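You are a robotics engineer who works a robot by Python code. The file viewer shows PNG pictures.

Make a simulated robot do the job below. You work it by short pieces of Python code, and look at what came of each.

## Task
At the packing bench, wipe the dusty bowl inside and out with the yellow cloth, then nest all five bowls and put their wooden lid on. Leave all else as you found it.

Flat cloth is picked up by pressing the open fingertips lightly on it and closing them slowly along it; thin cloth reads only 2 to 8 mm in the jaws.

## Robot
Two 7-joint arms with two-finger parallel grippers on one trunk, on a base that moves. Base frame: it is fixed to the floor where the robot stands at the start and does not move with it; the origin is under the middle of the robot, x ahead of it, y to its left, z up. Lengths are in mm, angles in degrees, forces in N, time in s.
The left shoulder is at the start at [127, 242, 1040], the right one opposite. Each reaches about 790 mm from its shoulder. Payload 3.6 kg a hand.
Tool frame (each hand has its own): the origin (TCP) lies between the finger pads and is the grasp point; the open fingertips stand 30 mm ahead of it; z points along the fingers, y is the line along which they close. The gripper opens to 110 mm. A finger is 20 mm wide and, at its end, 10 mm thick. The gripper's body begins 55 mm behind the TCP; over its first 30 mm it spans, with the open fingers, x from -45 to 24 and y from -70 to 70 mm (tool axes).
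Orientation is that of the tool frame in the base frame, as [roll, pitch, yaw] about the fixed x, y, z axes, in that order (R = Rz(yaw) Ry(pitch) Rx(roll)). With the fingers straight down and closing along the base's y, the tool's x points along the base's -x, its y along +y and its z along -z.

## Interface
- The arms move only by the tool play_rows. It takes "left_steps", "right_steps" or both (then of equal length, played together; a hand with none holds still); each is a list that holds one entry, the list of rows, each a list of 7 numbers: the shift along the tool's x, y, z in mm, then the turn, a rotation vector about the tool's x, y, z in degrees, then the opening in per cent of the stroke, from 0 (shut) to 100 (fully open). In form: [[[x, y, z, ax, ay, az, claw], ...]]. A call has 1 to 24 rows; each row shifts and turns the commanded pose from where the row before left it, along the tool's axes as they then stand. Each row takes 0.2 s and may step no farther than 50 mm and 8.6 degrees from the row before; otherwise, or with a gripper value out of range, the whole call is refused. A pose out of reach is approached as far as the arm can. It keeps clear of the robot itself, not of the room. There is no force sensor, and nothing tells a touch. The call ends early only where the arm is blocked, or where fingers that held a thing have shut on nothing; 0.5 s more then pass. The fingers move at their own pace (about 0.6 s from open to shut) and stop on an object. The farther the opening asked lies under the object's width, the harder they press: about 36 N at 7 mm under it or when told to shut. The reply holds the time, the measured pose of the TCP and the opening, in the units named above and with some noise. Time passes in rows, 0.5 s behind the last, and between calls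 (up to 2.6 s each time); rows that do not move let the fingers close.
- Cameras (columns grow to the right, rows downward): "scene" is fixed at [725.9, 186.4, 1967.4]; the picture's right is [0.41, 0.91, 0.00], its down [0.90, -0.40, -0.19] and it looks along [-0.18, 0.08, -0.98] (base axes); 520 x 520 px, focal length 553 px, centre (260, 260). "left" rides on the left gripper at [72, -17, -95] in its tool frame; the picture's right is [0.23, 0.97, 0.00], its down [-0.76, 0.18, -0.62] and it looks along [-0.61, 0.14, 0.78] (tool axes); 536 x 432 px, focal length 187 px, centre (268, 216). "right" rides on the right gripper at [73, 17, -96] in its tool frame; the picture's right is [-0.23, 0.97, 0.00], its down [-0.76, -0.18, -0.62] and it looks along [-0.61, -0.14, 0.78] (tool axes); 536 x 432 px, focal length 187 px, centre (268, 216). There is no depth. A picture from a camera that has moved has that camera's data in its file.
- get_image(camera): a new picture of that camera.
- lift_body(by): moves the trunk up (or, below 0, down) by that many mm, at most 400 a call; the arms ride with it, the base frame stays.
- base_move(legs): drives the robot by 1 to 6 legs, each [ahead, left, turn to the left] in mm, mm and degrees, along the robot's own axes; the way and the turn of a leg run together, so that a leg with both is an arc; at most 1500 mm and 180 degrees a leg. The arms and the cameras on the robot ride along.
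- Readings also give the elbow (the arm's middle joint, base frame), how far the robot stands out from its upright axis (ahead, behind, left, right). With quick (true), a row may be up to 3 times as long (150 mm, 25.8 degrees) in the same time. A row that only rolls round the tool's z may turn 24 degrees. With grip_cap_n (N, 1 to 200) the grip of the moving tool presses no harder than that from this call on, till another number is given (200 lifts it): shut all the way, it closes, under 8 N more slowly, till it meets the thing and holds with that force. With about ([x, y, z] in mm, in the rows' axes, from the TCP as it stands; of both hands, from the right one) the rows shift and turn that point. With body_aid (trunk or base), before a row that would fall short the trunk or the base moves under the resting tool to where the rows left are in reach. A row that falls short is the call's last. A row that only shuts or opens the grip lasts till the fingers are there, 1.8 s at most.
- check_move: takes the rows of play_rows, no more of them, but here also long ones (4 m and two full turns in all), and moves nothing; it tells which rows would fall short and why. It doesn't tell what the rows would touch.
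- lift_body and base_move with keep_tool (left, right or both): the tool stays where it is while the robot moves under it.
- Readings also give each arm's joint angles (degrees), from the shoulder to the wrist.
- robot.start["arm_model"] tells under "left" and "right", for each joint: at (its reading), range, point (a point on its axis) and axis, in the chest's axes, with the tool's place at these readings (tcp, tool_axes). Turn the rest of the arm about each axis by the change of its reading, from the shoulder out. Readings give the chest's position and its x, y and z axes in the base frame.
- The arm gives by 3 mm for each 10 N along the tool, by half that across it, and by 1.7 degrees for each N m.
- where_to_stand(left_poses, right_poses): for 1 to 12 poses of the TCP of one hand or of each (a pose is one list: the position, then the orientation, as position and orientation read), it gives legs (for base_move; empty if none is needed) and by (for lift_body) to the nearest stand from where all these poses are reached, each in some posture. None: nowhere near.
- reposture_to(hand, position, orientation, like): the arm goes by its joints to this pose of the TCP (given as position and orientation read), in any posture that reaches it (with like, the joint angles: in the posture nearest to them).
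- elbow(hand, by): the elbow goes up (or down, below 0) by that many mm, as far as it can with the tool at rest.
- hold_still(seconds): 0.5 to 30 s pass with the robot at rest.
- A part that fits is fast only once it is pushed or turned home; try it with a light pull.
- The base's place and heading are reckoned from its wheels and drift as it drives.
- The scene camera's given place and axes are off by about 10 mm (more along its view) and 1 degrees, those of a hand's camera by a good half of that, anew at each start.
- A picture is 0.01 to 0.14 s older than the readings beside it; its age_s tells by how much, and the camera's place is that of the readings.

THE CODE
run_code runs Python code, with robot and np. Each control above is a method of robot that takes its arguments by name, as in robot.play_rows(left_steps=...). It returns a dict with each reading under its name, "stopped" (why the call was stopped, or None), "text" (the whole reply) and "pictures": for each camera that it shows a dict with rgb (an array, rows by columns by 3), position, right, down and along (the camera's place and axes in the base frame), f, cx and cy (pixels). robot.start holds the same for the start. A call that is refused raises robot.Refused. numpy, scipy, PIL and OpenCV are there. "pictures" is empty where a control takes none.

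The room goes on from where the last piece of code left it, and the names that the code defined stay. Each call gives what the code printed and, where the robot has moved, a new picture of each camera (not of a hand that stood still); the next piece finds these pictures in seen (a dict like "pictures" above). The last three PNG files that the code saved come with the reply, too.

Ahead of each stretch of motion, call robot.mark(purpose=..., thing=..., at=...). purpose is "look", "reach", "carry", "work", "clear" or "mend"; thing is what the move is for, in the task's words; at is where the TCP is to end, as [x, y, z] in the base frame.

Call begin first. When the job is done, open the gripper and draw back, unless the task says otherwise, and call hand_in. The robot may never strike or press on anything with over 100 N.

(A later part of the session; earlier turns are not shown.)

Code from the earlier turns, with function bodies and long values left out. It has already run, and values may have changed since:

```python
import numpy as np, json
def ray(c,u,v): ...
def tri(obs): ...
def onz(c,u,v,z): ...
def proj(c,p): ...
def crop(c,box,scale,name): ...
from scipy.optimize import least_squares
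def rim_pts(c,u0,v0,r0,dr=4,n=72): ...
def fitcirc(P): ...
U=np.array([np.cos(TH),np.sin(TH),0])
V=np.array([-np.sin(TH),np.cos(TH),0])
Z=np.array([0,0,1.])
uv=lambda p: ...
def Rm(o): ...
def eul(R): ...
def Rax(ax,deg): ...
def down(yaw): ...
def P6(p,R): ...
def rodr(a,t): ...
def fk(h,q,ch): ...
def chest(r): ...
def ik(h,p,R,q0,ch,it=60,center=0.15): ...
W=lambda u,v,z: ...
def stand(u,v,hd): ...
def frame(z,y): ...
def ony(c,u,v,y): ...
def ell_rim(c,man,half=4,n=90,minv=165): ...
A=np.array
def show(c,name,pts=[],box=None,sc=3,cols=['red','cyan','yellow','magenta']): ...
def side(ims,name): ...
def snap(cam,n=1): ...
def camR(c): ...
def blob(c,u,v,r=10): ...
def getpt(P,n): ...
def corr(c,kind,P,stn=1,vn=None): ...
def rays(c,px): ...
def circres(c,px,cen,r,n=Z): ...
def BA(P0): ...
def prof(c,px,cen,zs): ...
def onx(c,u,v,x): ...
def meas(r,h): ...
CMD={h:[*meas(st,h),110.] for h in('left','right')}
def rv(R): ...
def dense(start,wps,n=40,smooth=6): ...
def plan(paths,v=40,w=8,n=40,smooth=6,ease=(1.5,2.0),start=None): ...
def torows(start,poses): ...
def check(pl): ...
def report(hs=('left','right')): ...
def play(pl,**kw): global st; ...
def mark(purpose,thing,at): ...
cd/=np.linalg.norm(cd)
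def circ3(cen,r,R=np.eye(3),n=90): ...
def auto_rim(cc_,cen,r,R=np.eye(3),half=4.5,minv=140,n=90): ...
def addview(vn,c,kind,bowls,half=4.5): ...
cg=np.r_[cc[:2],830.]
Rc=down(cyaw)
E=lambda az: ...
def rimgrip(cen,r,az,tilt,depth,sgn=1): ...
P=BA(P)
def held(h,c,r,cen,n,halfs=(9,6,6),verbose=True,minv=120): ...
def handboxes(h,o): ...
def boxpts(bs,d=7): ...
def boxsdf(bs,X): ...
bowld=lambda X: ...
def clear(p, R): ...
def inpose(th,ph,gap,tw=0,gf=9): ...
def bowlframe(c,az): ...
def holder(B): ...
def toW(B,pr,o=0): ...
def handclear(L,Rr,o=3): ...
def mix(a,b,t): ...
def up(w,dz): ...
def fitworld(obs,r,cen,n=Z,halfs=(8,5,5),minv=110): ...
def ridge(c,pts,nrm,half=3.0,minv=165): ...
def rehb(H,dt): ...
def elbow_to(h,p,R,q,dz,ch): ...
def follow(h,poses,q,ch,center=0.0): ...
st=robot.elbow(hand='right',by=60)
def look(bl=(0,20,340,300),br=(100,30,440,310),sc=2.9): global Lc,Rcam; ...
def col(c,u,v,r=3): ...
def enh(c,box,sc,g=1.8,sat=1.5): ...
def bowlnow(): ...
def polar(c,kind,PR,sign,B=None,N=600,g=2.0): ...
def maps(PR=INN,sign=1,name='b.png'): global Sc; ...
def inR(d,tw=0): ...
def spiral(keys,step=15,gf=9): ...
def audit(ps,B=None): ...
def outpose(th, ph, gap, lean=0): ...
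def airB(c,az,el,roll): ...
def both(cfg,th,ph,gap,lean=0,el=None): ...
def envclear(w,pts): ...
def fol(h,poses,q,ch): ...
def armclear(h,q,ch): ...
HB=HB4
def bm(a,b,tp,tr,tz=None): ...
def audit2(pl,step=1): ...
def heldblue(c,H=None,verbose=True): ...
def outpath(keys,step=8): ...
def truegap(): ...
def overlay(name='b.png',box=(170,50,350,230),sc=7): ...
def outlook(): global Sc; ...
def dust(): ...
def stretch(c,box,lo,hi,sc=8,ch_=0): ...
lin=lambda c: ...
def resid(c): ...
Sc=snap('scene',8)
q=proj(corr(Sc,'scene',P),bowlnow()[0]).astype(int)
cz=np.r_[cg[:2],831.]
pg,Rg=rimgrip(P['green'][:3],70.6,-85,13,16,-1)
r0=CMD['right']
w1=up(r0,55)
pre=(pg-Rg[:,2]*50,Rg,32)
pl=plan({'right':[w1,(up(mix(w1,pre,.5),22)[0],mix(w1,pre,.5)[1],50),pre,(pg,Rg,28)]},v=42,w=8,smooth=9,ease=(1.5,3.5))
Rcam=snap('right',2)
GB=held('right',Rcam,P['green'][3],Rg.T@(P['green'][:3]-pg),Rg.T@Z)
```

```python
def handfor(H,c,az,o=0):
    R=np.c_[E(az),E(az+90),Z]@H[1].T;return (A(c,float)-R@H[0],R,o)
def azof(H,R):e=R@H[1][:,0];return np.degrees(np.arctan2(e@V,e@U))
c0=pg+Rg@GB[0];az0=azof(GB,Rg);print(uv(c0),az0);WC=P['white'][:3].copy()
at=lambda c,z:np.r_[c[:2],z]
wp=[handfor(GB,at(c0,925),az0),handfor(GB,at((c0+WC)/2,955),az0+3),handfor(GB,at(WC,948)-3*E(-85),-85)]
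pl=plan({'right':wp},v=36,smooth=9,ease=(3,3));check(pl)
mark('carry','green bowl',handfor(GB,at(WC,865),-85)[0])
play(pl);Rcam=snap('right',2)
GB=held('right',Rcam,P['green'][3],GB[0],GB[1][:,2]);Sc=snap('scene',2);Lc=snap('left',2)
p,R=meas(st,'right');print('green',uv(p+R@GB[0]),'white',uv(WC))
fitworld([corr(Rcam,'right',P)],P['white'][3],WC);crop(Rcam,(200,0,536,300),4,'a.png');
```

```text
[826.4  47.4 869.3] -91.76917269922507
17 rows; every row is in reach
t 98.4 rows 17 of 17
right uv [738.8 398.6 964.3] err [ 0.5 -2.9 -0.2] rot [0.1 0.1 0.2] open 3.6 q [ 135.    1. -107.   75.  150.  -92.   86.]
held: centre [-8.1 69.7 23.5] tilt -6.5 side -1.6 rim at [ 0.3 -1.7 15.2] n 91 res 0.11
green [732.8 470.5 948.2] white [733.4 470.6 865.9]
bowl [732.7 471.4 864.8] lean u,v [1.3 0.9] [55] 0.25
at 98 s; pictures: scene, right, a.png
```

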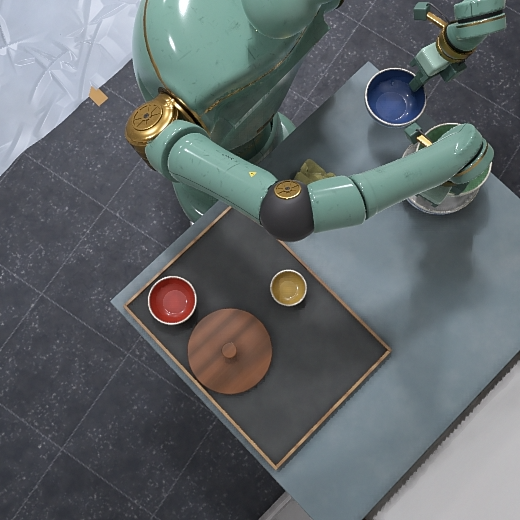

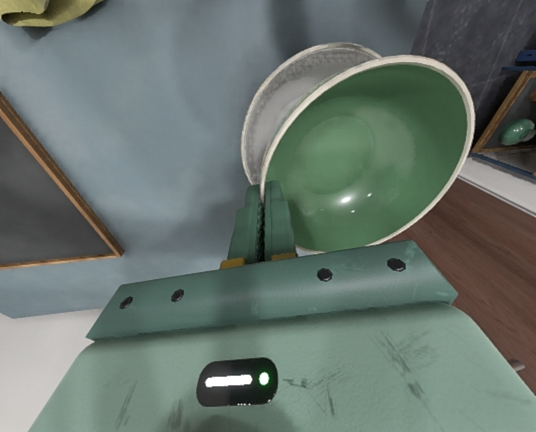

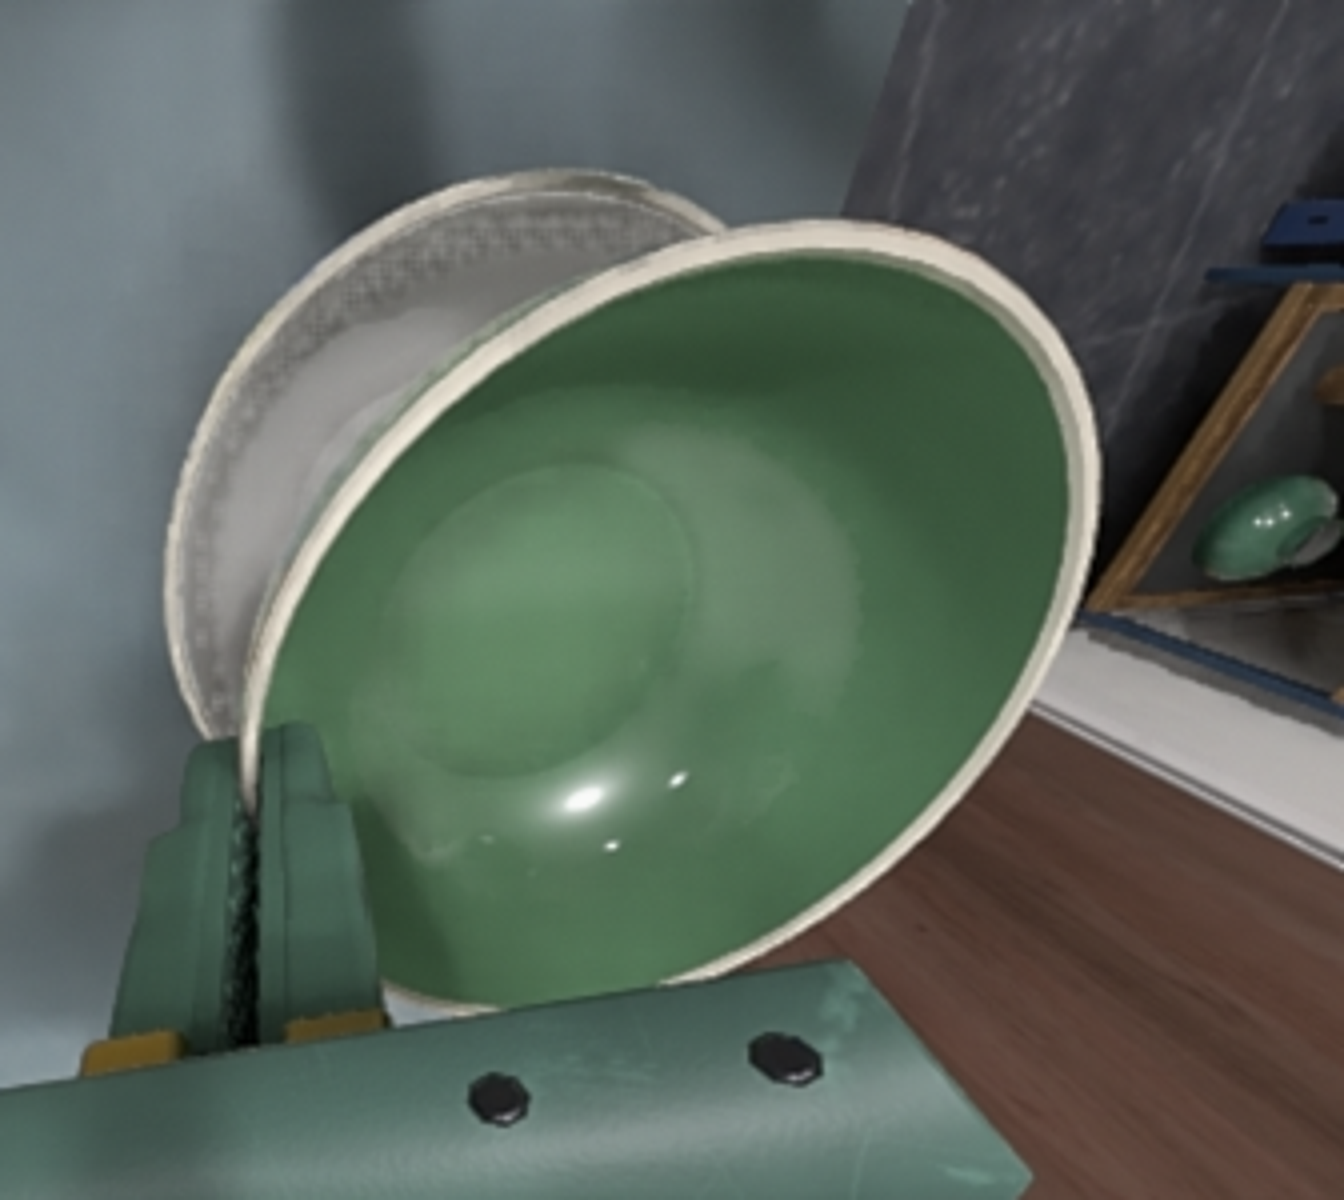

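```python
def err(h):return meas(st,h)[0]-CMD[h][0]
e=err('right')*[.8,.8,0];cen=WC-3.5*E(-85)-e
pl=plan({'right':[handfor(GB,at(cen,905),-85),handfor(GB,at(cen,865.5),-85)]},v=24,ease=(1,4.5))
play(pl);Rcam=snap('right',2);Lc=snap('left',2)
G2=held('right',Rcam,P['green'][3],GB[0],GB[1][:,2],halfs=(5,5))
p,R=meas(st,'right');print('green',uv(p+R@G2[0]),'white',uv(WC))
fitworld([corr(Rcam,'right',P)],P['white'][3],WC,halfs=(5,5));crop(Rcam,(200,0,536,300),4,'a.png');
```

```text
t 99.9 rows 6 of 6
right uv [738.4 403.1 880.4] err [-0.8 -1.6 -0.4] rot [ 0.1  0.1 -0.1] open 3.6 q [ 126.    1. -110.   79.  138.  -82.   86.]
held: centre [-8.1 69.8 23.5] tilt -6.4 side -2.0 rim at [ 0.4 -1.6 15.2] n 90 res 0.16
green [732.  475.3 865. ] white [733.4 470.6 865.9]
bowl [733.8 469.6 866.6] lean u,v [ 0.3 -0.6] [72] 0.09
at 100 s; pictures: scene, right, a.png
```

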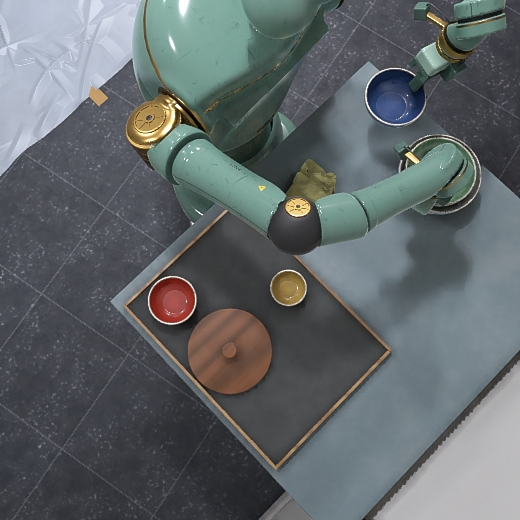

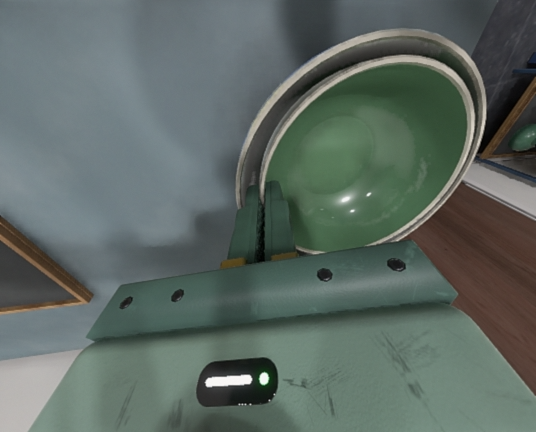

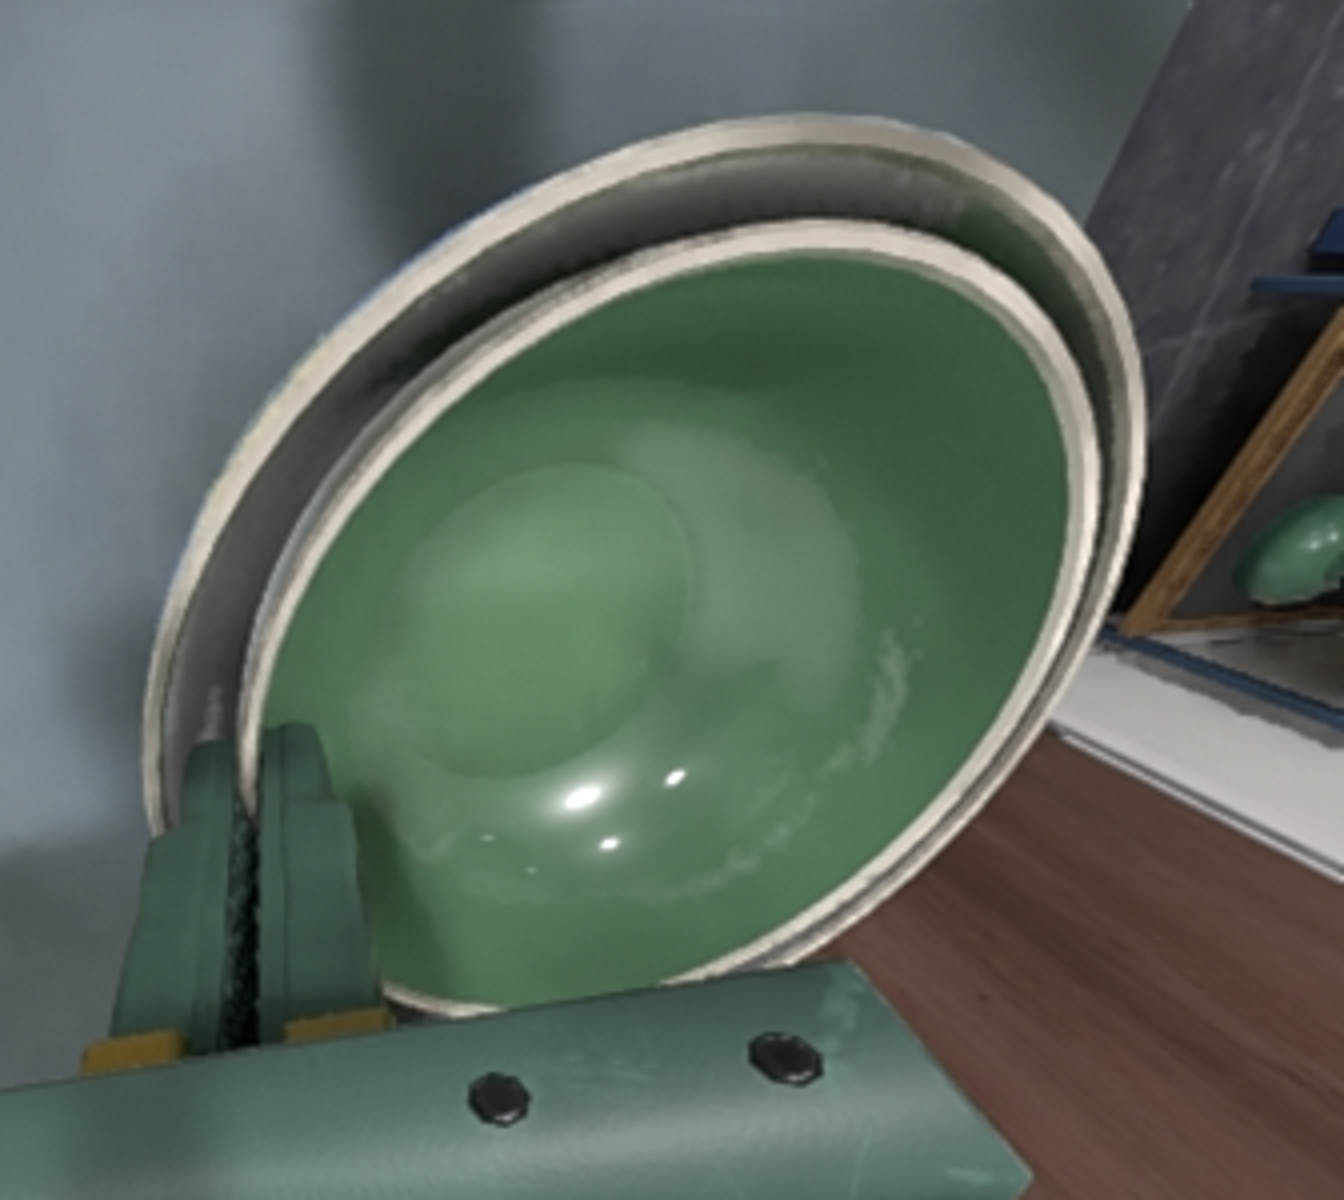

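```python
r0=CMD['right'];p1=r0[0]+W(1.5,-1.2,-2);R1_=r0[1]
play({'right':[(p1,R1_,0),(p1,R1_,12.5)]})
pg,Rg=rimgrip(P['red'][:3],47.3,-88,9,14.5,-1);w1=(p1-R1_[:,2]*55,R1_,12.5);pre=(pg-Rg[:,2]*55,Rg,26)
pl=plan({'right':[w1,(*up(mix(w1,pre,.5),15)[:2],26),pre,(pg,Rg,26)]},v=47,w=8,smooth=9,ease=(3,3.5));check(pl)
N=len(pl['right']);print([uv(w[0]).round() for w in pl['right'][:8]])
Rcam=snap('right',2);k=corr(Rcam,'right',P)
gw=fitworld([k],P['green'][3],W(733,474,863.5),halfs=(4,4));ww=fitworld([k],P['white'][3],WC,halfs=(4,4))
```

```text
t 100.7 rows 2 of 2
right uv [739.1 401.7 879.7] err [-1.5 -2.   0.9] rot [ 0.1  0.1 -0.1] open 12.4 q [ 126.    1. -110.   79.  138.  -82.   85.]
18 rows; every row is in reach
[array([741., 402., 888.]), array([741., 398., 912.]), array([730., 367., 930.]), array([715., 324., 934.]), array([699., 281., 935.]), array([684., 238., 936.]), array([668., 195., 937.]), array([652., 152., 937.])]
bowl [733.2 471.4 863.1] lean u,v [1.1 0.4] [84] 0.18
bowl [733.7 468.  864.5] lean u,v [-0.2 -0.6] [40] 0.18
at 101 s; pictures: scene, right
```

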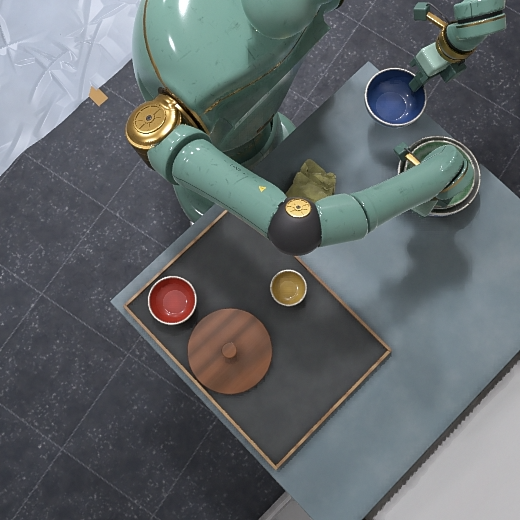

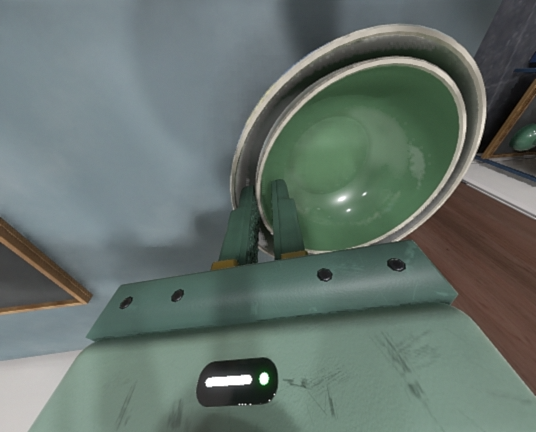

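```python
w1=(p1+Z*55+V*1.5,R1_,12.5)
pl=plan({'right':[w1,(*up(mix(w1,pre,.5),15)[:2],26),pre,(pg,Rg,26)]},v=47,w=8,smooth=9,ease=(3,3.5));pl['right']+=[(pg,Rg,0)];N=len(pl['right'])
GC=gw[0].copy();HB=(A([-2.8,-56.9,26.5]),HB[1])
lp=plan({'left':[handfor(HB,at(GC,936)-3*E(95),95)]},v=24,ease=(2,3))['left'];print(N,len(lp))
pl['left']=[tuple(CMD['left'])]*5+lp+[lp[-1]]*(N-5-len(lp));assert len(pl['left'])==N
print(np.round([handclear(a,b) for a,b in zip(pl['left'],pl['right'])]));check(pl)
mark('reach','red bowl',pg)
play(pl);Rcam=snap('right',2);Lc=snap('left',2)
RB=held('right',Rcam,P['red'][3],Rg.T@(P['red'][:3]-pg),Rg.T@Z);print(Rg.T@(P['red'][:3]-pg));heldblue(Lc)
k=corr(Lc,'left',P);gw=fitworld([k],P['green'][3],GC,halfs=(4,4));ww=fitworld([k],P['white'][3],ww[0],halfs=(4,4));print(uv(bowlnow()[0]))
show(Lc,'a.png',[gw[2][0],ww[2][0]],(60,20,380,280),4);
```

```text
19 9
[101.  99. 124. 151. 184. 220. 256. 293. 334. 378. 421. 465. 512. 558. 603. 626. 625. 625. 625.]
19 rows; every row is in reach
t 105.3 rows 19 of 19
right uv [ 536.7 -163.6  862.7] err [ 1.7 -0.2  3.5] rot [-0.8  0.3  0. ] open 4.9 q [ 133.  116. -105.  122.  140. -127.   56.]
left uv [728.  529.7 948.7] err [-0.4 -0.  -0.4] rot [ 0.   0.2 -0.1] open 2.4 q [ 109.   44.  -75.   98.  145. -120.   98.]
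held: centre [-1.5 45.5 26.3] tilt -12.0 side -0.6 rim at [ 0.1 -1.9 16.2] n 99 res 0.1
[ 0.         46.71765851 22.8993502 ]
seat [ -2.8 -57.   26.2] tilt 13.4 side 3.8 100 0.06
bowl [735.4 469.7 860.3] lean u,v [1.6 0.4] [56] 0.11
bowl [736.3 464.9 864.2] lean u,v [ 3.1 -0.5] [58] 0.15
[733.2 468.5 935.6]
at 105 s; pictures: scene, right, left, a.png
```

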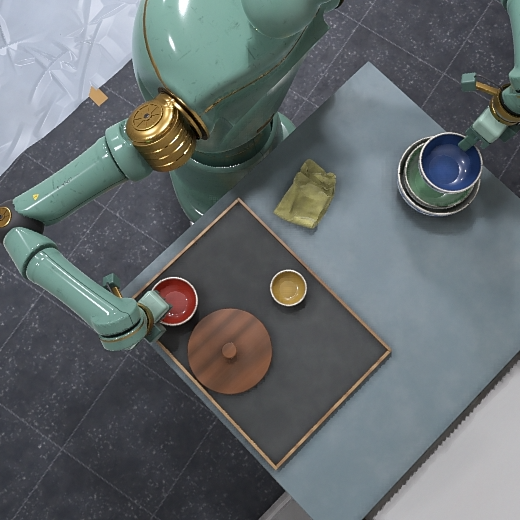

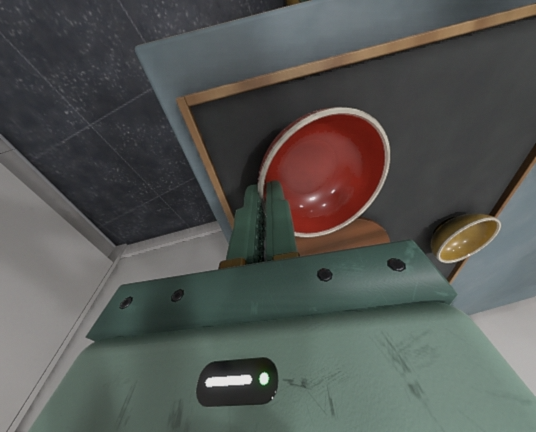

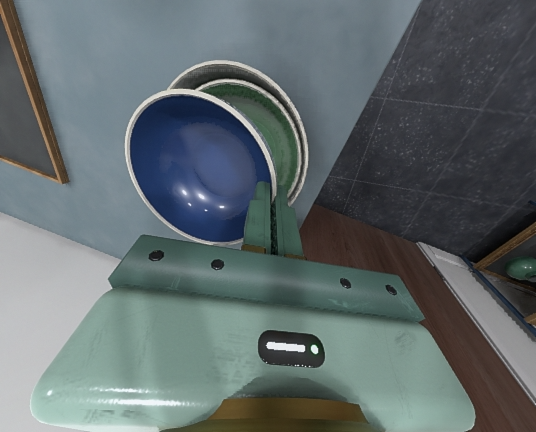

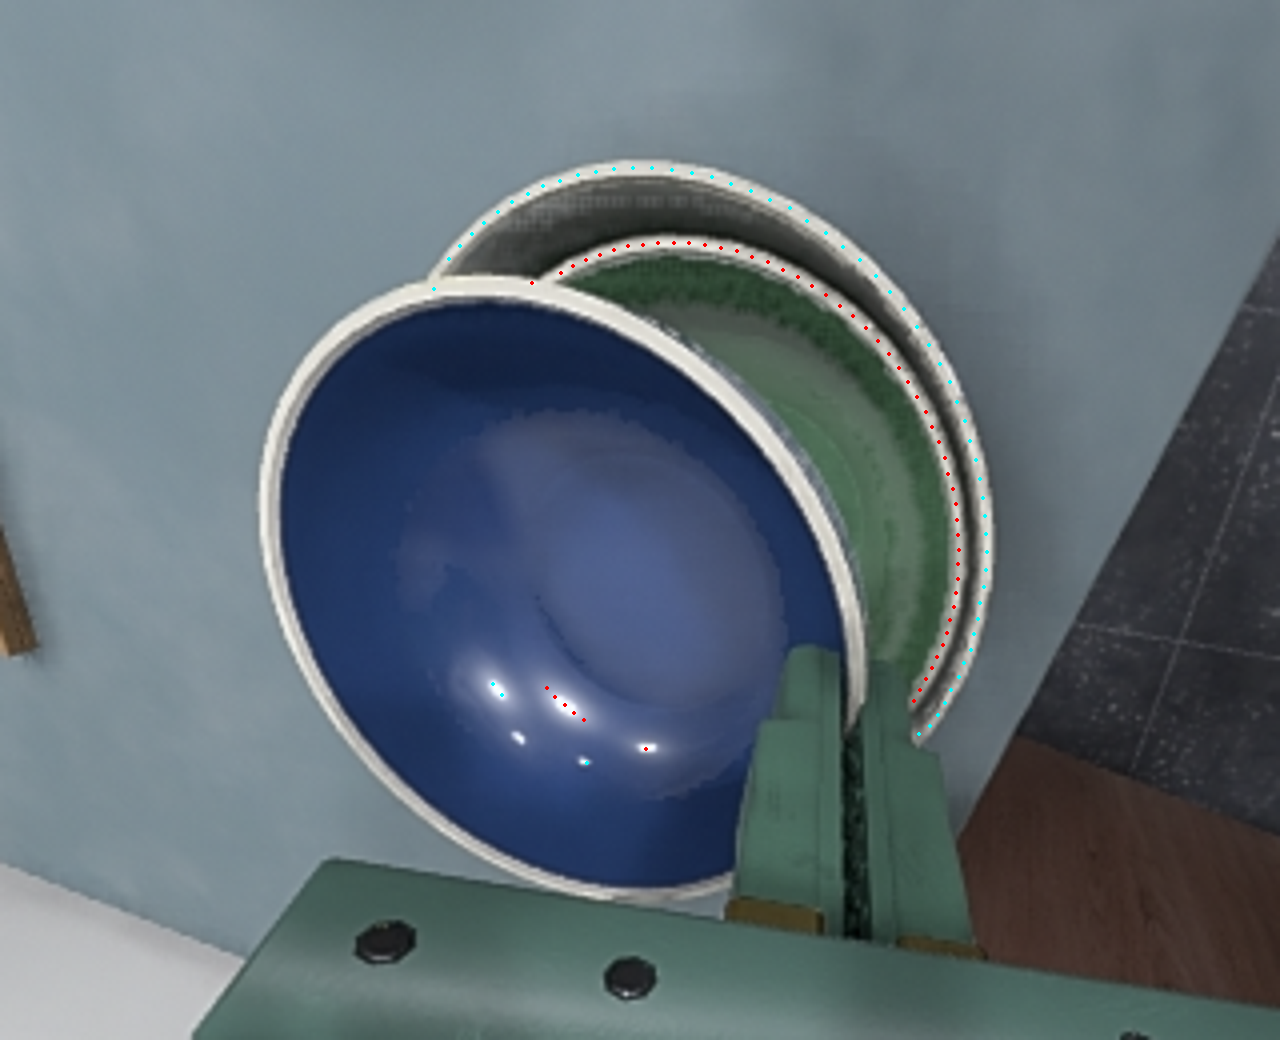

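```python
def fitlevel(k,r,cen,half=4,freez=False,minv=110):
    cen=A(cen,float)
    for i in range(2):
        px=auto_rim(k,cen,r,half=half,minv=minv,n=120)
        o=least_squares(lambda x:np.r_[circres(k,px,x,r),(x[2]-cen[2])*(0.01 if freez else 50)],cen,loss='soft_l1',f_scale=.3);c2=o.x
        cen=c2
    print('level fit r',round(r),uv(cen),len(px),np.median(np.abs(o.fun)).round(2));return cen
GC=fitlevel(k,P['green'][3],at(gw[0],863));WC=fitlevel(k,P['white'][3],at(ww[0],865.9))
Sc=snap('scene',3);fitlevel(corr(Sc,'scene',P),P['white'][3],WC,2.2);fitlevel(corr(Sc,'scene',P),P['green'][3],GC,2.2)
cen=GC-4.5*E(95)-err('left')*[.8,.8,0]
lp=plan({'left':[handfor(HB,at(cen,900),95),handfor(HB,at(cen,862),95)]},v=20,ease=(1,4.5))['left']
c0=CMD['right'][0]+CMD['right'][1]@RB[0];az0=azof(RB,CMD['right'][1]);print(az0)
rp=plan({'right':[handfor(RB,at(c0,895),az0),handfor(RB,W(630,160,925),-80)]},v=42,smooth=9,ease=(2.5,2))['right']
N=max(len(lp),len(rp));pad=lambda l:l+[l[-1]]*(N-len(l));pl={'left':pad(lp),'right':pad(rp)};check(pl)
mark('carry','wiped blue bowl',lp[-1][0])
play(pl);Rcam=snap('right',2);Lc=snap('left',2)
RB=held('right',Rcam,P['red'][3],RB[0],RB[1][:,2]);heldblue(Lc);k=corr(Lc,'left',P)
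GC=fitlevel(k,P['green'][3],GC,5,True);print(uv(bowlnow()[0]));crop(Lc,(40,20,360,280),4,'a.png');
```

```text
level fit r 72 [735.4 469.9 863. ] 52 0.16
level fit r 84 [736.2 464.5 865.9] 58 0.12
level fit r 84 [734.9 466.2 865.9] 88 0.1
level fit r 72 [733.7 471.5 863. ] 57 0.09
-89.90538101687568
10 rows; every row is in reach
t 107.7 rows 10 of 10
left uv [730.7 524.2 874.3] err [ 0.5 -2.2 -0.8] rot [ 0.   0.2 -0.1] open 2.4 q [  99.   44.  -74.  101.  133. -112.   93.]
right uv [638.4 106.5 941.8] err [ 1.2 -4.1  0.6] rot [-0.  -0.1 -0. ] open 4.2 q [ 128.   65.  -95.  128.  144. -103.   86.]
held: centre [-2.  45.4 28. ] tilt -14.1 side -0.9 rim at [ 0.1 -1.6 16.2] n 100 res 0.08
seat [ -2.9 -57.   26.3] tilt 13.4 side 3.8 100 0.05
level fit r 72 [734.7 471.3 861.6] 81 0.13
[735.8 463.  861.2]
at 108 s; pictures: scene, right, left, a.png
```

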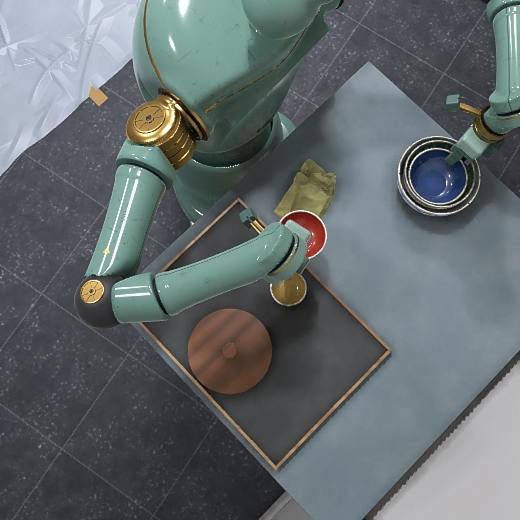

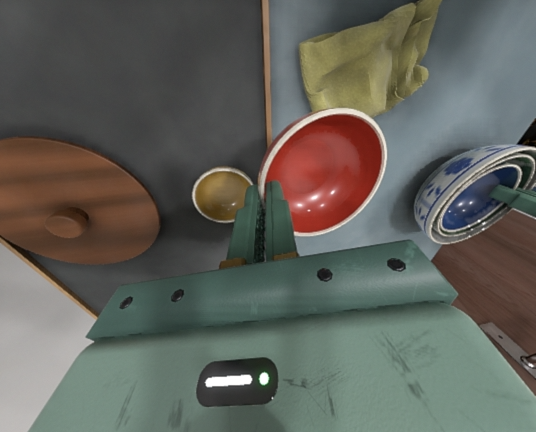

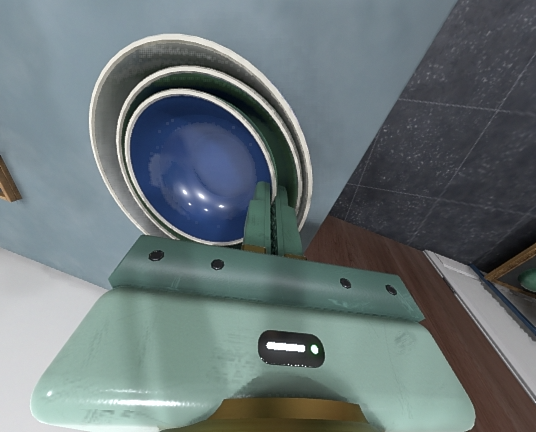

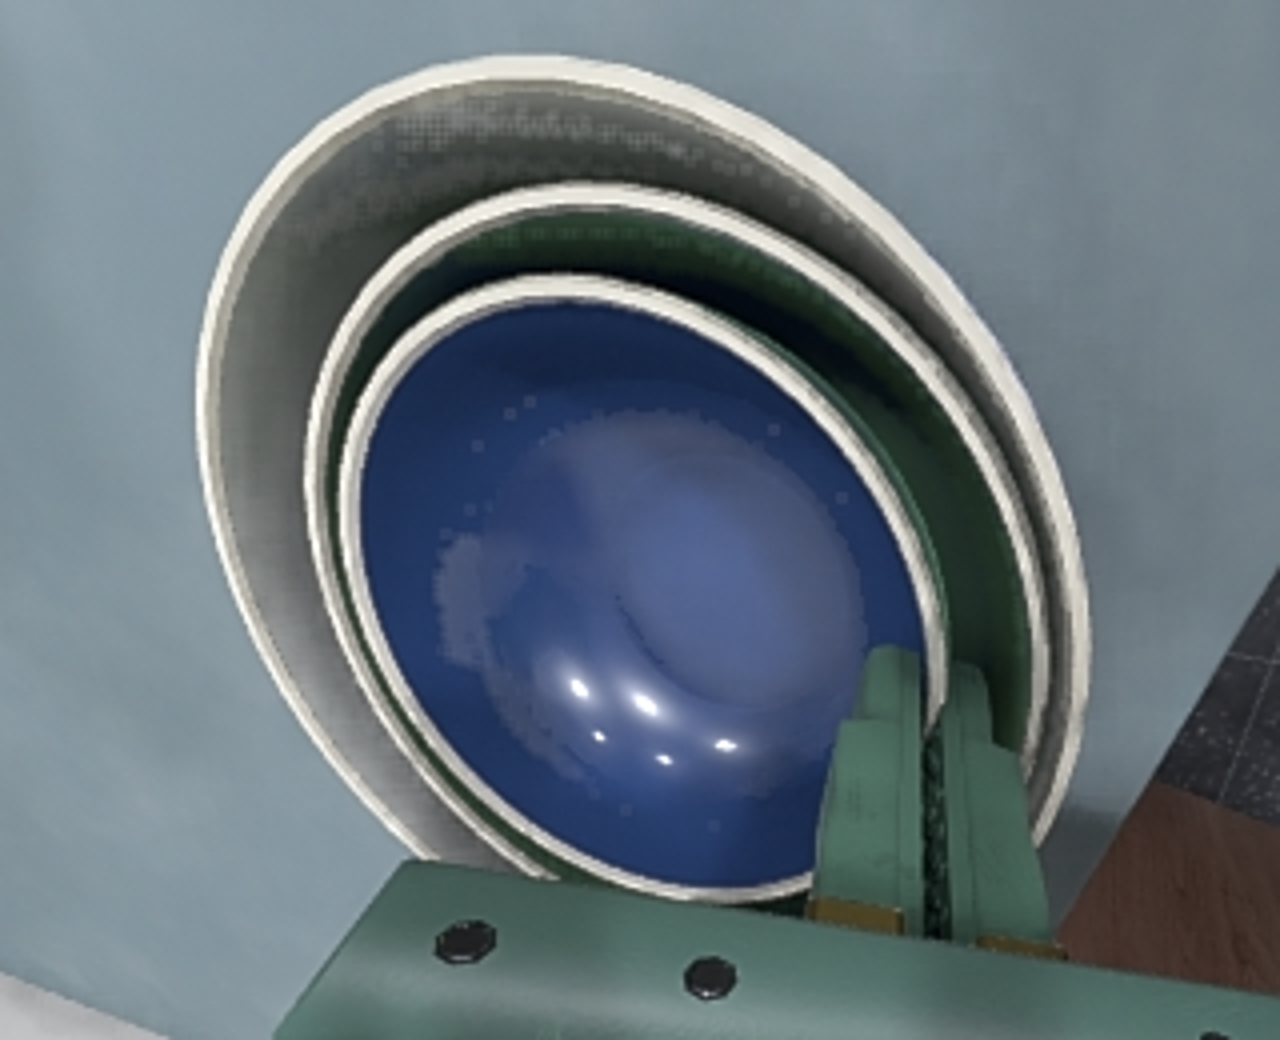

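```python
l0=CMD['left'];p1=l0[0]+W(-.7,2.0,-1.5);Rl=l0[1]
play({'left':[(p1,Rl,0),(p1,Rl,12.5)]})
Lc=snap('left',2);k=corr(Lc,'left',P);bw=fitworld([k],60.3,W(735,465,859.5),halfs=(5,4));GC=fitlevel(k,P['green'][3],GC,5,True)
d=Z-Rl[:,2];d/=np.linalg.norm(d);w1=(p1+d*55,Rl,12.5);park=(W(640,660,990),Rl,70)
lp=plan({'left':[w1,park]},v=35,smooth=9,ease=(3,2))['left']
BC=bw[0].copy();rp=plan({'right':[handfor(RB,at(BC,925)-4*E(-85),-85)]},v=38,ease=(2,3))['right'];rp=[tuple(CMD['right'])]+rp
N=max(len(lp),len(rp));pl={'left':pad(lp),'right':pad(rp)};check(pl);hc=[handclear(a,b) for a,b in zip(pl['left'],pl['right'])];print(np.round(hc));assert min(hc)>60
mark('carry','red bowl',handfor(RB,at(BC,858),-85)[0])
play(pl);Rcam=snap('right',2);Lc=snap('left',2)
RB=held('right',Rcam,P['red'][3],RB[0],RB[1][:,2],halfs=(5,5));k=corr(Rcam,'right',P)
BC=fitlevel(k,60.3,BC,3.5);GC=fitlevel(k,P['green'][3],GC,3);WC=fitlevel(k,P['white'][3],WC,3)
p,R=meas(st,'right');print('red',uv(p+R@RB[0]));crop(Rcam,(180,20,480,280),4,'a.png');
```

```text
t 108.3 rows 2 of 2
left uv [729.1 527.3 872.7] err [-0.6 -1.6 -0.9] rot [ 0.   0.4 -0.2] open 12.2 q [  98.   45.  -74.  101.  133. -112.   93.]
bowl [735.5 467.7 857.9] lean u,v [0.5 0.1] [100] 0.11
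level fit r 72 [734.9 473.1 861.2] 82 0.15
12 rows; every row is in reach
[337. 323. 299. 284. 274. 266. 259. 249. 227. 198. 179. 170.]
t 111.1 rows 12 of 12
left uv [642.2 658.3 988.1] err [ 2.6 -0.8 -1.9] rot [ 0.   0.4 -0.2] open 70.4 q [ 117.   70.  -76.  110.  162. -131.   95.]
right uv [738.4 421.2 943.2] err [-1.1 -0.2  2.1] rot [ 0.1  0.1 -0.1] open 4.2 q [122.   4. -93.  77. 136. -93.  95.]
held: centre [-1.9 45.6 28.3] tilt -14.3 side -0.7 rim at [ 0.1 -1.3 16.3] n 101 res 0.11
level fit r 60 [736.1 467.9 857.9] 56 0.09
level fit r 72 [735.3 473.4 861.2] 63 0.15
level fit r 84 [735.9 466.4 865.9] 66 0.13
red [733.8 472.2 926.9]
at 111 s; pictures: scene, right, left, a.png
```

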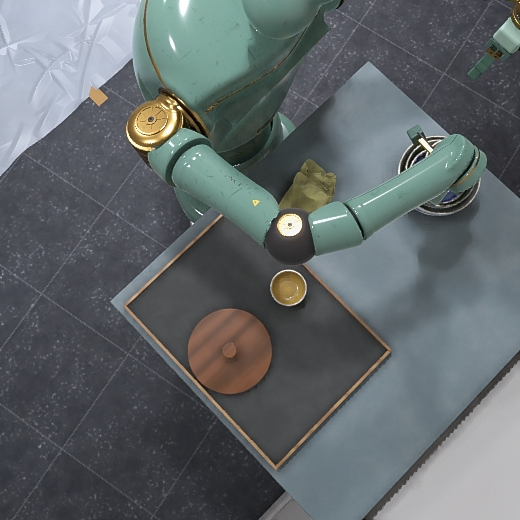

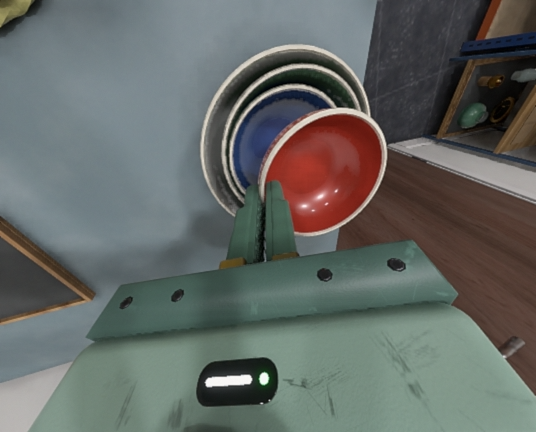

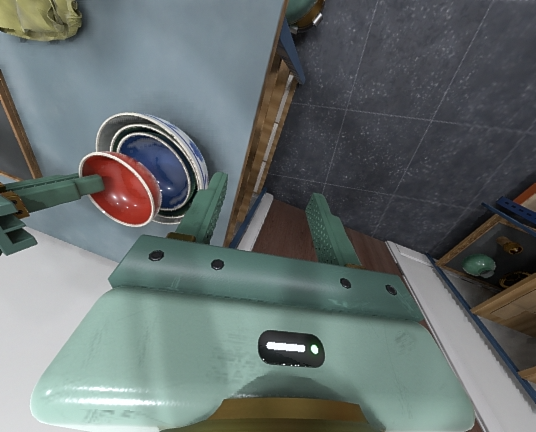

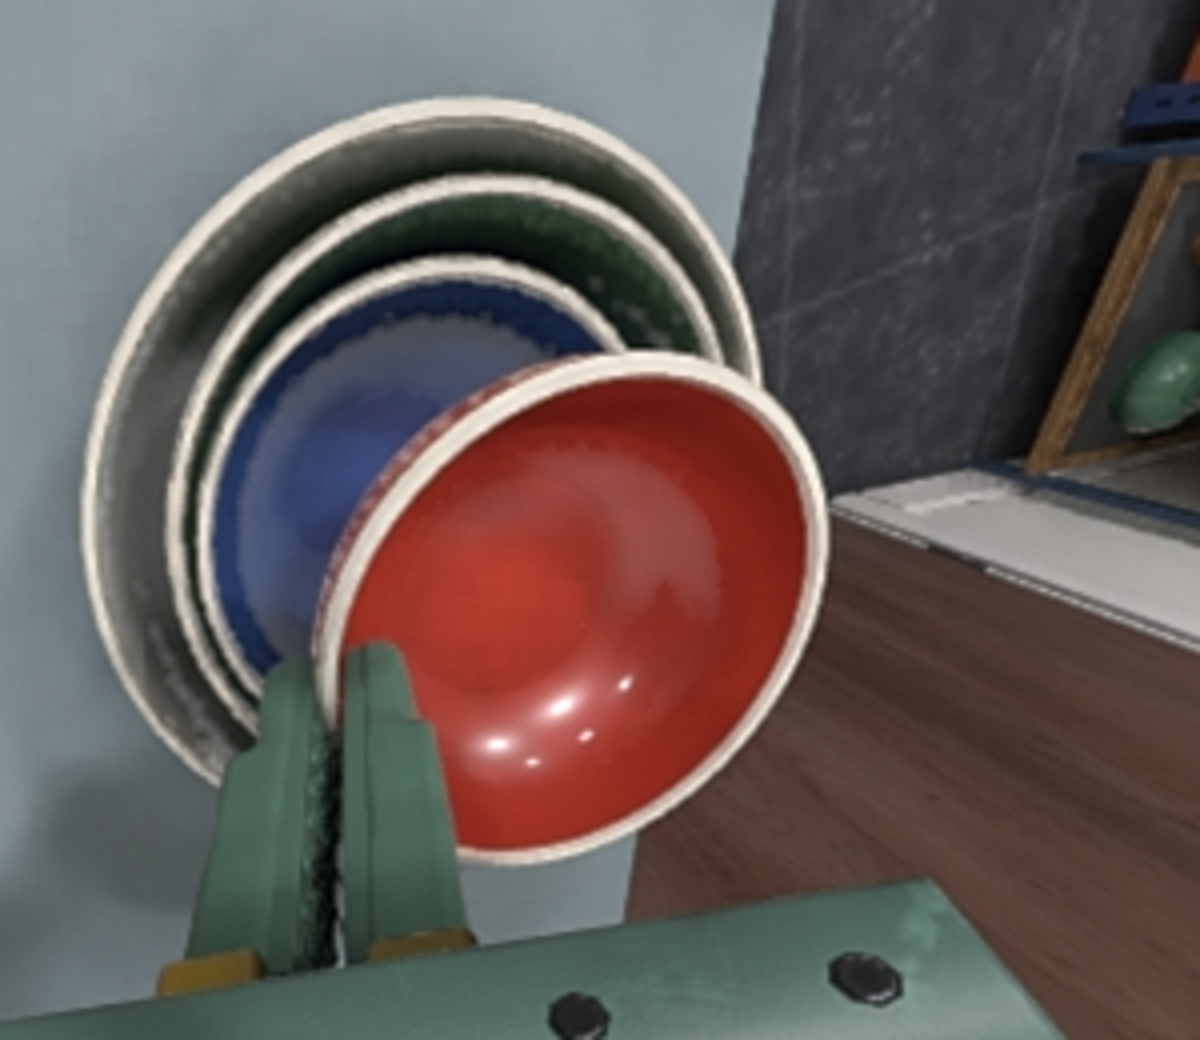

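```python
cen=BC-4.5*E(-85)-A([-1,-.9,0])
pl=plan({'right':[handfor(RB,at(cen,890),-85),handfor(RB,at(cen,855),-85)]},v=22,ease=(1,4.5))
play(pl);Rcam=snap('right',2)
R2_=held('right',Rcam,P['red'][3],RB[0],RB[1][:,2],halfs=(4,4));k=corr(Rcam,'right',P)
p,R=meas(st,'right');print('red',uv(p+R@R2_[0]));fitlevel(k,60.3,BC,4,True);crop(Rcam,(180,20,480,280),4,'a.png');
```

```text
t 112.6 rows 6 of 6
right uv [739.4 419.6 872.8] err [-1.1 -2.8  1.7] rot [-0.   0.3 -0.3] open 4.2 q [114.   5. -96.  79. 127. -86.  93.]
held: centre [-1.9 45.8 28. ] tilt -14.5 side -1.0 rim at [ 0.1 -1.1 15.8] n 101 res 0.09
red [734.6 470.7 857. ]
level fit r 60 [734.6 468.3 859.5] 96 0.17
at 113 s; pictures: scene, right, a.png
```

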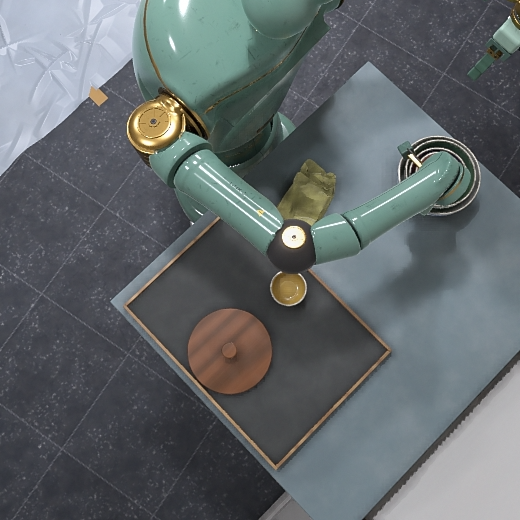

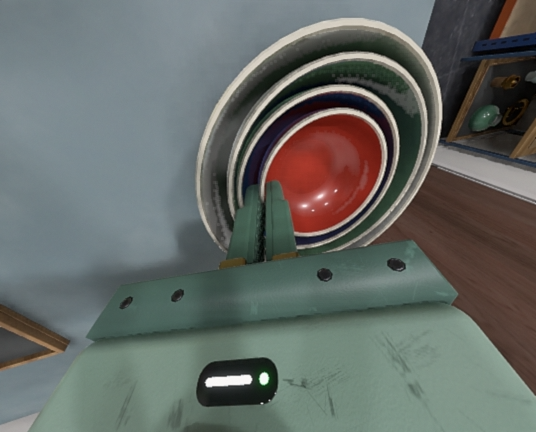

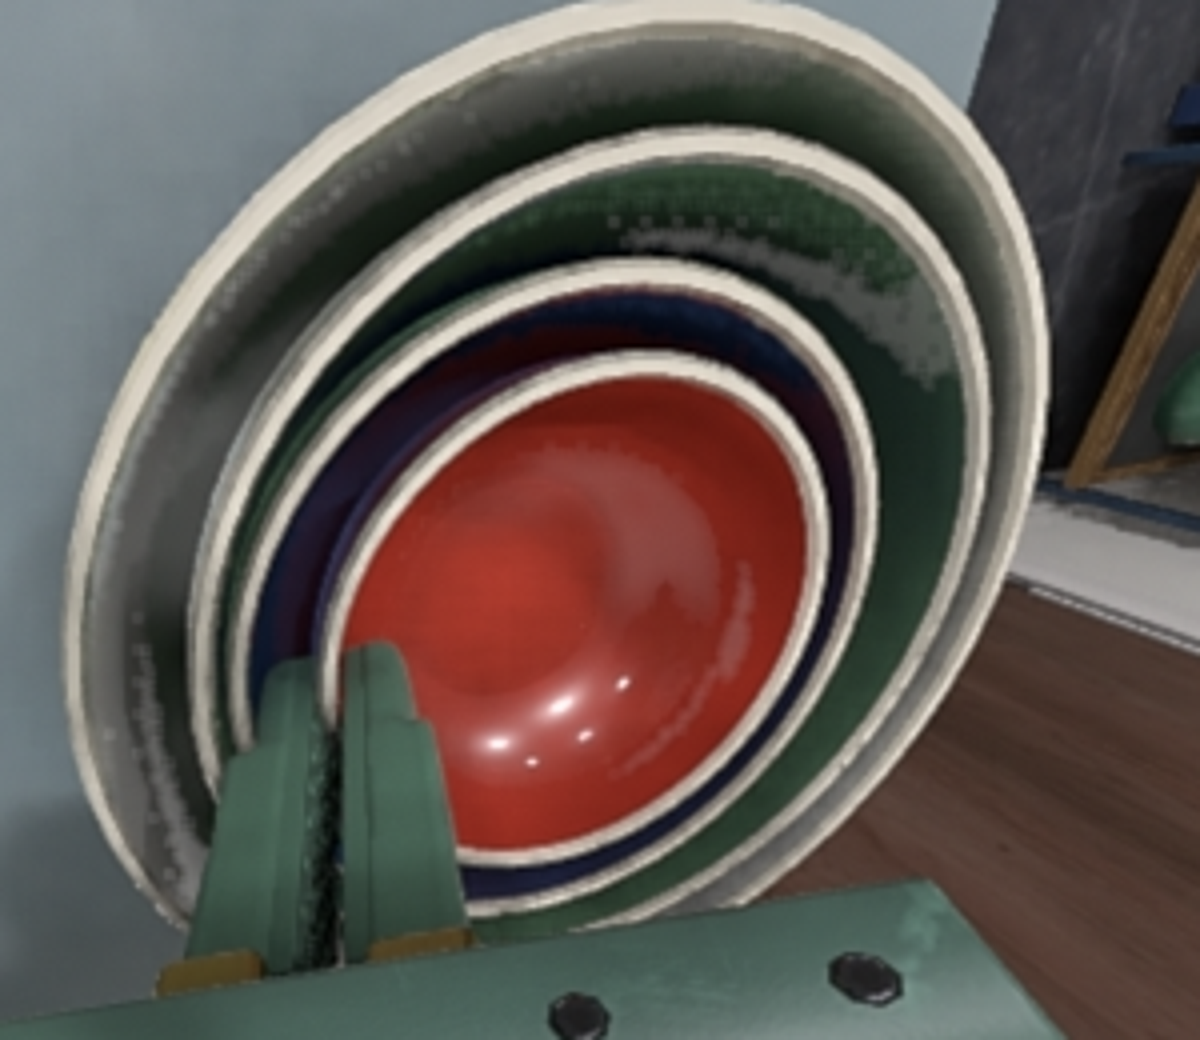

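```python
r0=CMD['right'];p1=r0[0]+W(0,2.2,-1);R1_=r0[1];p2=p1+V*1.8
pg,Rg=rimgrip(P['yellow'][:3],35.2,-85,13,13,-1)
d=Z-R1_[:,2];d/=np.linalg.norm(d);w1=(p2+d*58,R1_,12.5);pre=(pg-Rg[:,2]*55,Rg,24)
ps=plan({'right':[w1,(*up(mix(w1,pre,.5),15)[:2],24),pre,(pg,Rg,24)]},v=45,w=8,smooth=9,ease=(3.5,3.5),start={'right':(p2,R1_,12.5)})['right']
pl={'right':[(p1,R1_,0),(p2,R1_,12.5),(p2,R1_,12.5)]+ps+[(pg,Rg,0)]};check(pl)
mark('clear','red bowl',w1[0]);play({'right':pl['right'][:2]})
mark('reach','yellow bowl',pg);play({'right':pl['right'][3:]});Rcam=snap('right',2);Lc=snap('left',2);Sc=snap('scene',3)
YB=held('right',Rcam,P['yellow'][3],Rg.T@(P['yellow'][:3]-pg),Rg.T@Z);print(Rg.T@(P['yellow'][:3]-pg))
ks=[corr(Lc,'left',P),corr(Sc,'scene',P)];RC=fitworld(ks,P['red'][3],W(735,472,854),halfs=(3.5,3.5))[0]
side([enh(Lc,(80,100,220,240),6,1,1),enh(Sc,(390,125,490,225),8.4,1,1)],'a.png')
```

```text
18 rows; every row is in reach
t 113.6 rows 2 of 2
right uv [738.8 423.7 872.5] err [-1.7 -2.8  2.4] rot [-0.   0.4 -0.2] open 12.6 q [114.   4. -96.  78. 127. -86.  93.]
t 117.3 rows 15 of 15
right uv [683.5  37.  853.4] err [-0.9 -1.4  3.1] rot [-0.4  0.2 -0.1] open 4.5 q [112.  73. -96. 118. 129. -95.  70.]
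held: centre [-0.9 33.9 28.1] tilt -14.0 side 1.2 rim at [-0.3 -1.5 19.2] n 97 res 0.06
[ 0.         34.29782628 24.91827711]
bowl [734.2 473.5 853.2] lean u,v [0.1 0.9] [118, 120] 0.12
at 117 s; pictures: scene, right, a.png
```

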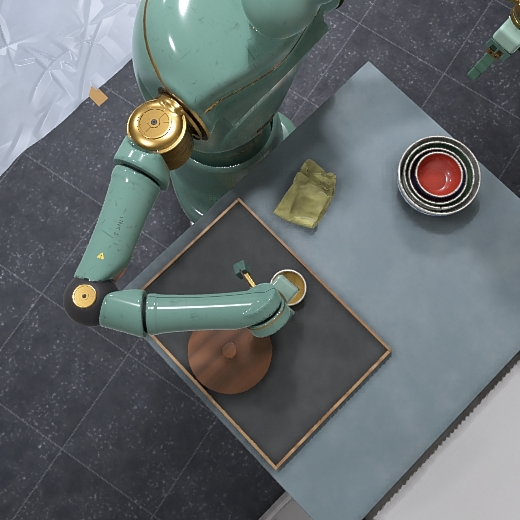

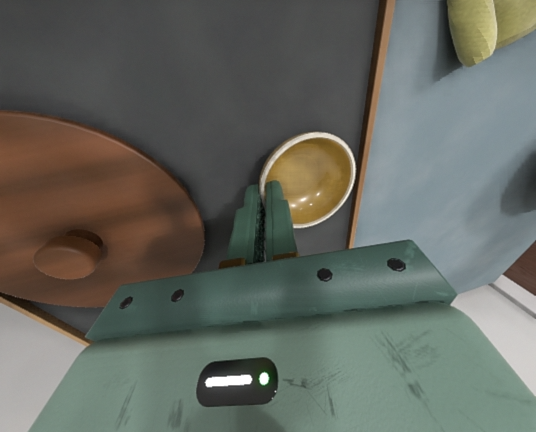

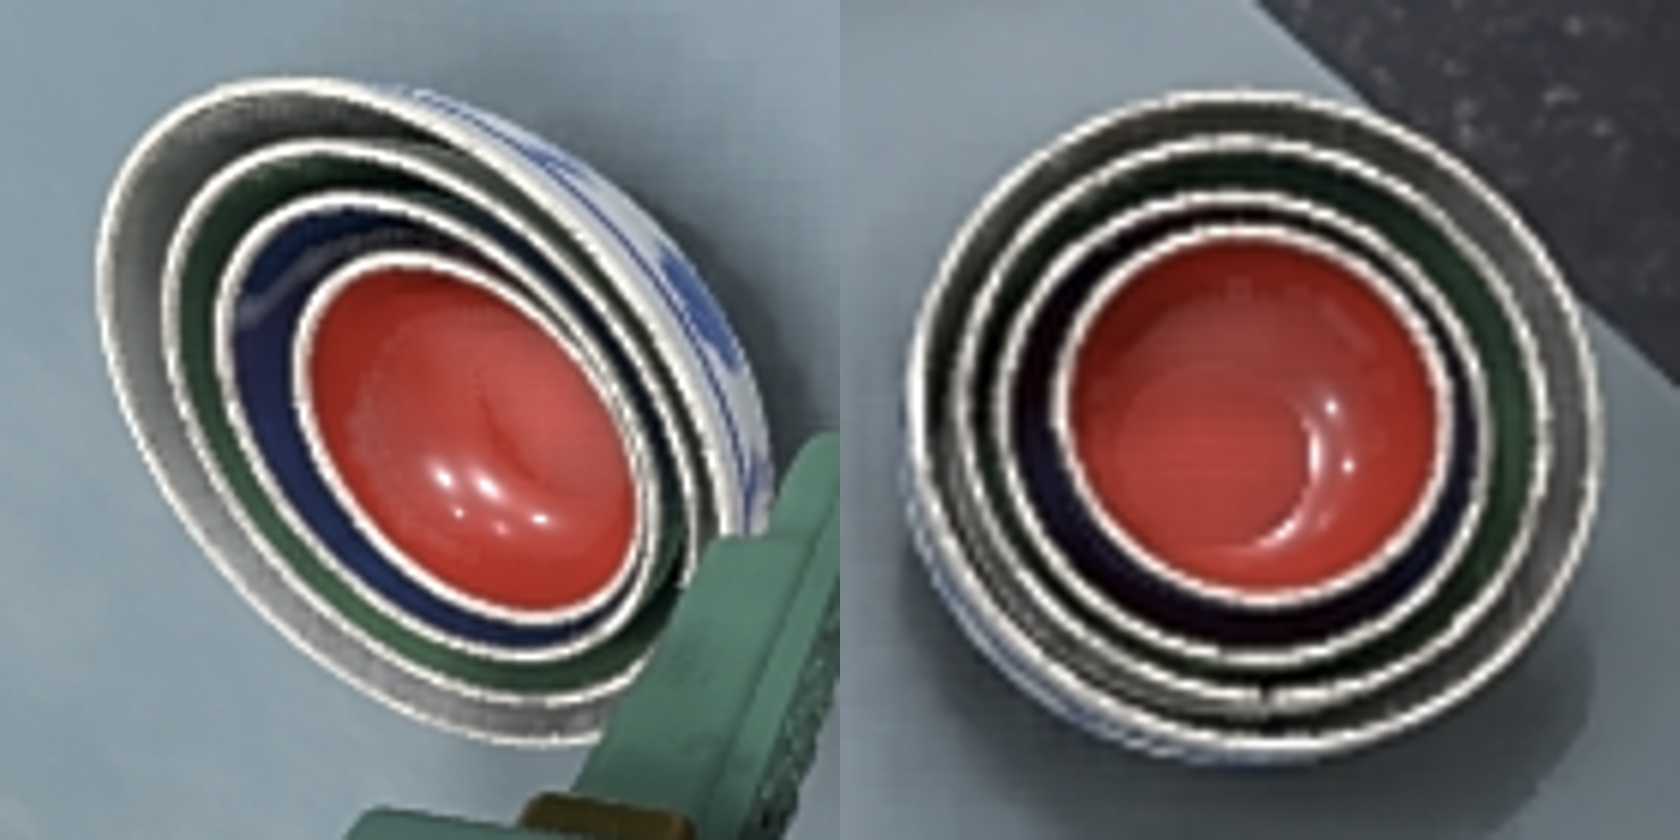

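```python
Rlid=Rcam
c0=CMD['right'][0]+CMD['right'][1]@YB[0];az0=azof(YB,CMD['right'][1]);cen=RC-4*E(-85)-A([-1.2,-2,0])
pl=plan({'right':[handfor(YB,at(c0,890),az0),handfor(YB,at((c0+cen)/2,930),-85),handfor(YB,at(cen,928),-85),handfor(YB,at(cen,892),-85)]},v=40,smooth=8,ease=(3,3));check(pl)
print([uv(w[0]+w[1]@YB[0]).round()[1:] for w in pl['right']])
mark('carry','yellow bowl',handfor(YB,at(cen,850),-85)[0])
play(pl);Rcam=snap('right',2)
YB=held('right',Rcam,P['yellow'][3],YB[0],YB[1][:,2],halfs=(5,4));k=corr(Rcam,'right',P)
p,R=meas(st,'right');print('yellow',uv(p+R@YB[0]));RC2=fitlevel(k,P['red'][3],RC,4);crop(Rcam,(180,20,480,280),4,'a.png');
```

```text
15 rows; every row is in reach
[array([ 77., 839.]), array([ 77., 861.]), array([ 94., 889.]), array([131., 900.]), array([170., 908.]), array([208., 916.]), array([247., 923.]), array([286., 927.]), array([325., 929.]), array([364., 929.]), array([404., 929.]), array([443., 927.]), array([476., 920.]), array([479., 900.]), array([479., 892.])]
t 120.8 rows 15 of 15
right uv [737.6 438.2 911.1] err [-1.1 -1.7  0.1] rot [ 0.1  0.2 -0.2] open 4.5 q [118.   0. -95.  73. 135. -90.  95.]
held: centre [-0.5 33.8 27.8] tilt -15.2 side 0.5 rim at [-0.1 -1.5 18.2] n 93 res 0.11
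yellow [733.5 477.4 892.2]
level fit r 49 [734.7 473.7 853.2] 59 0.13
at 121 s; pictures: scene, right, a.png
```

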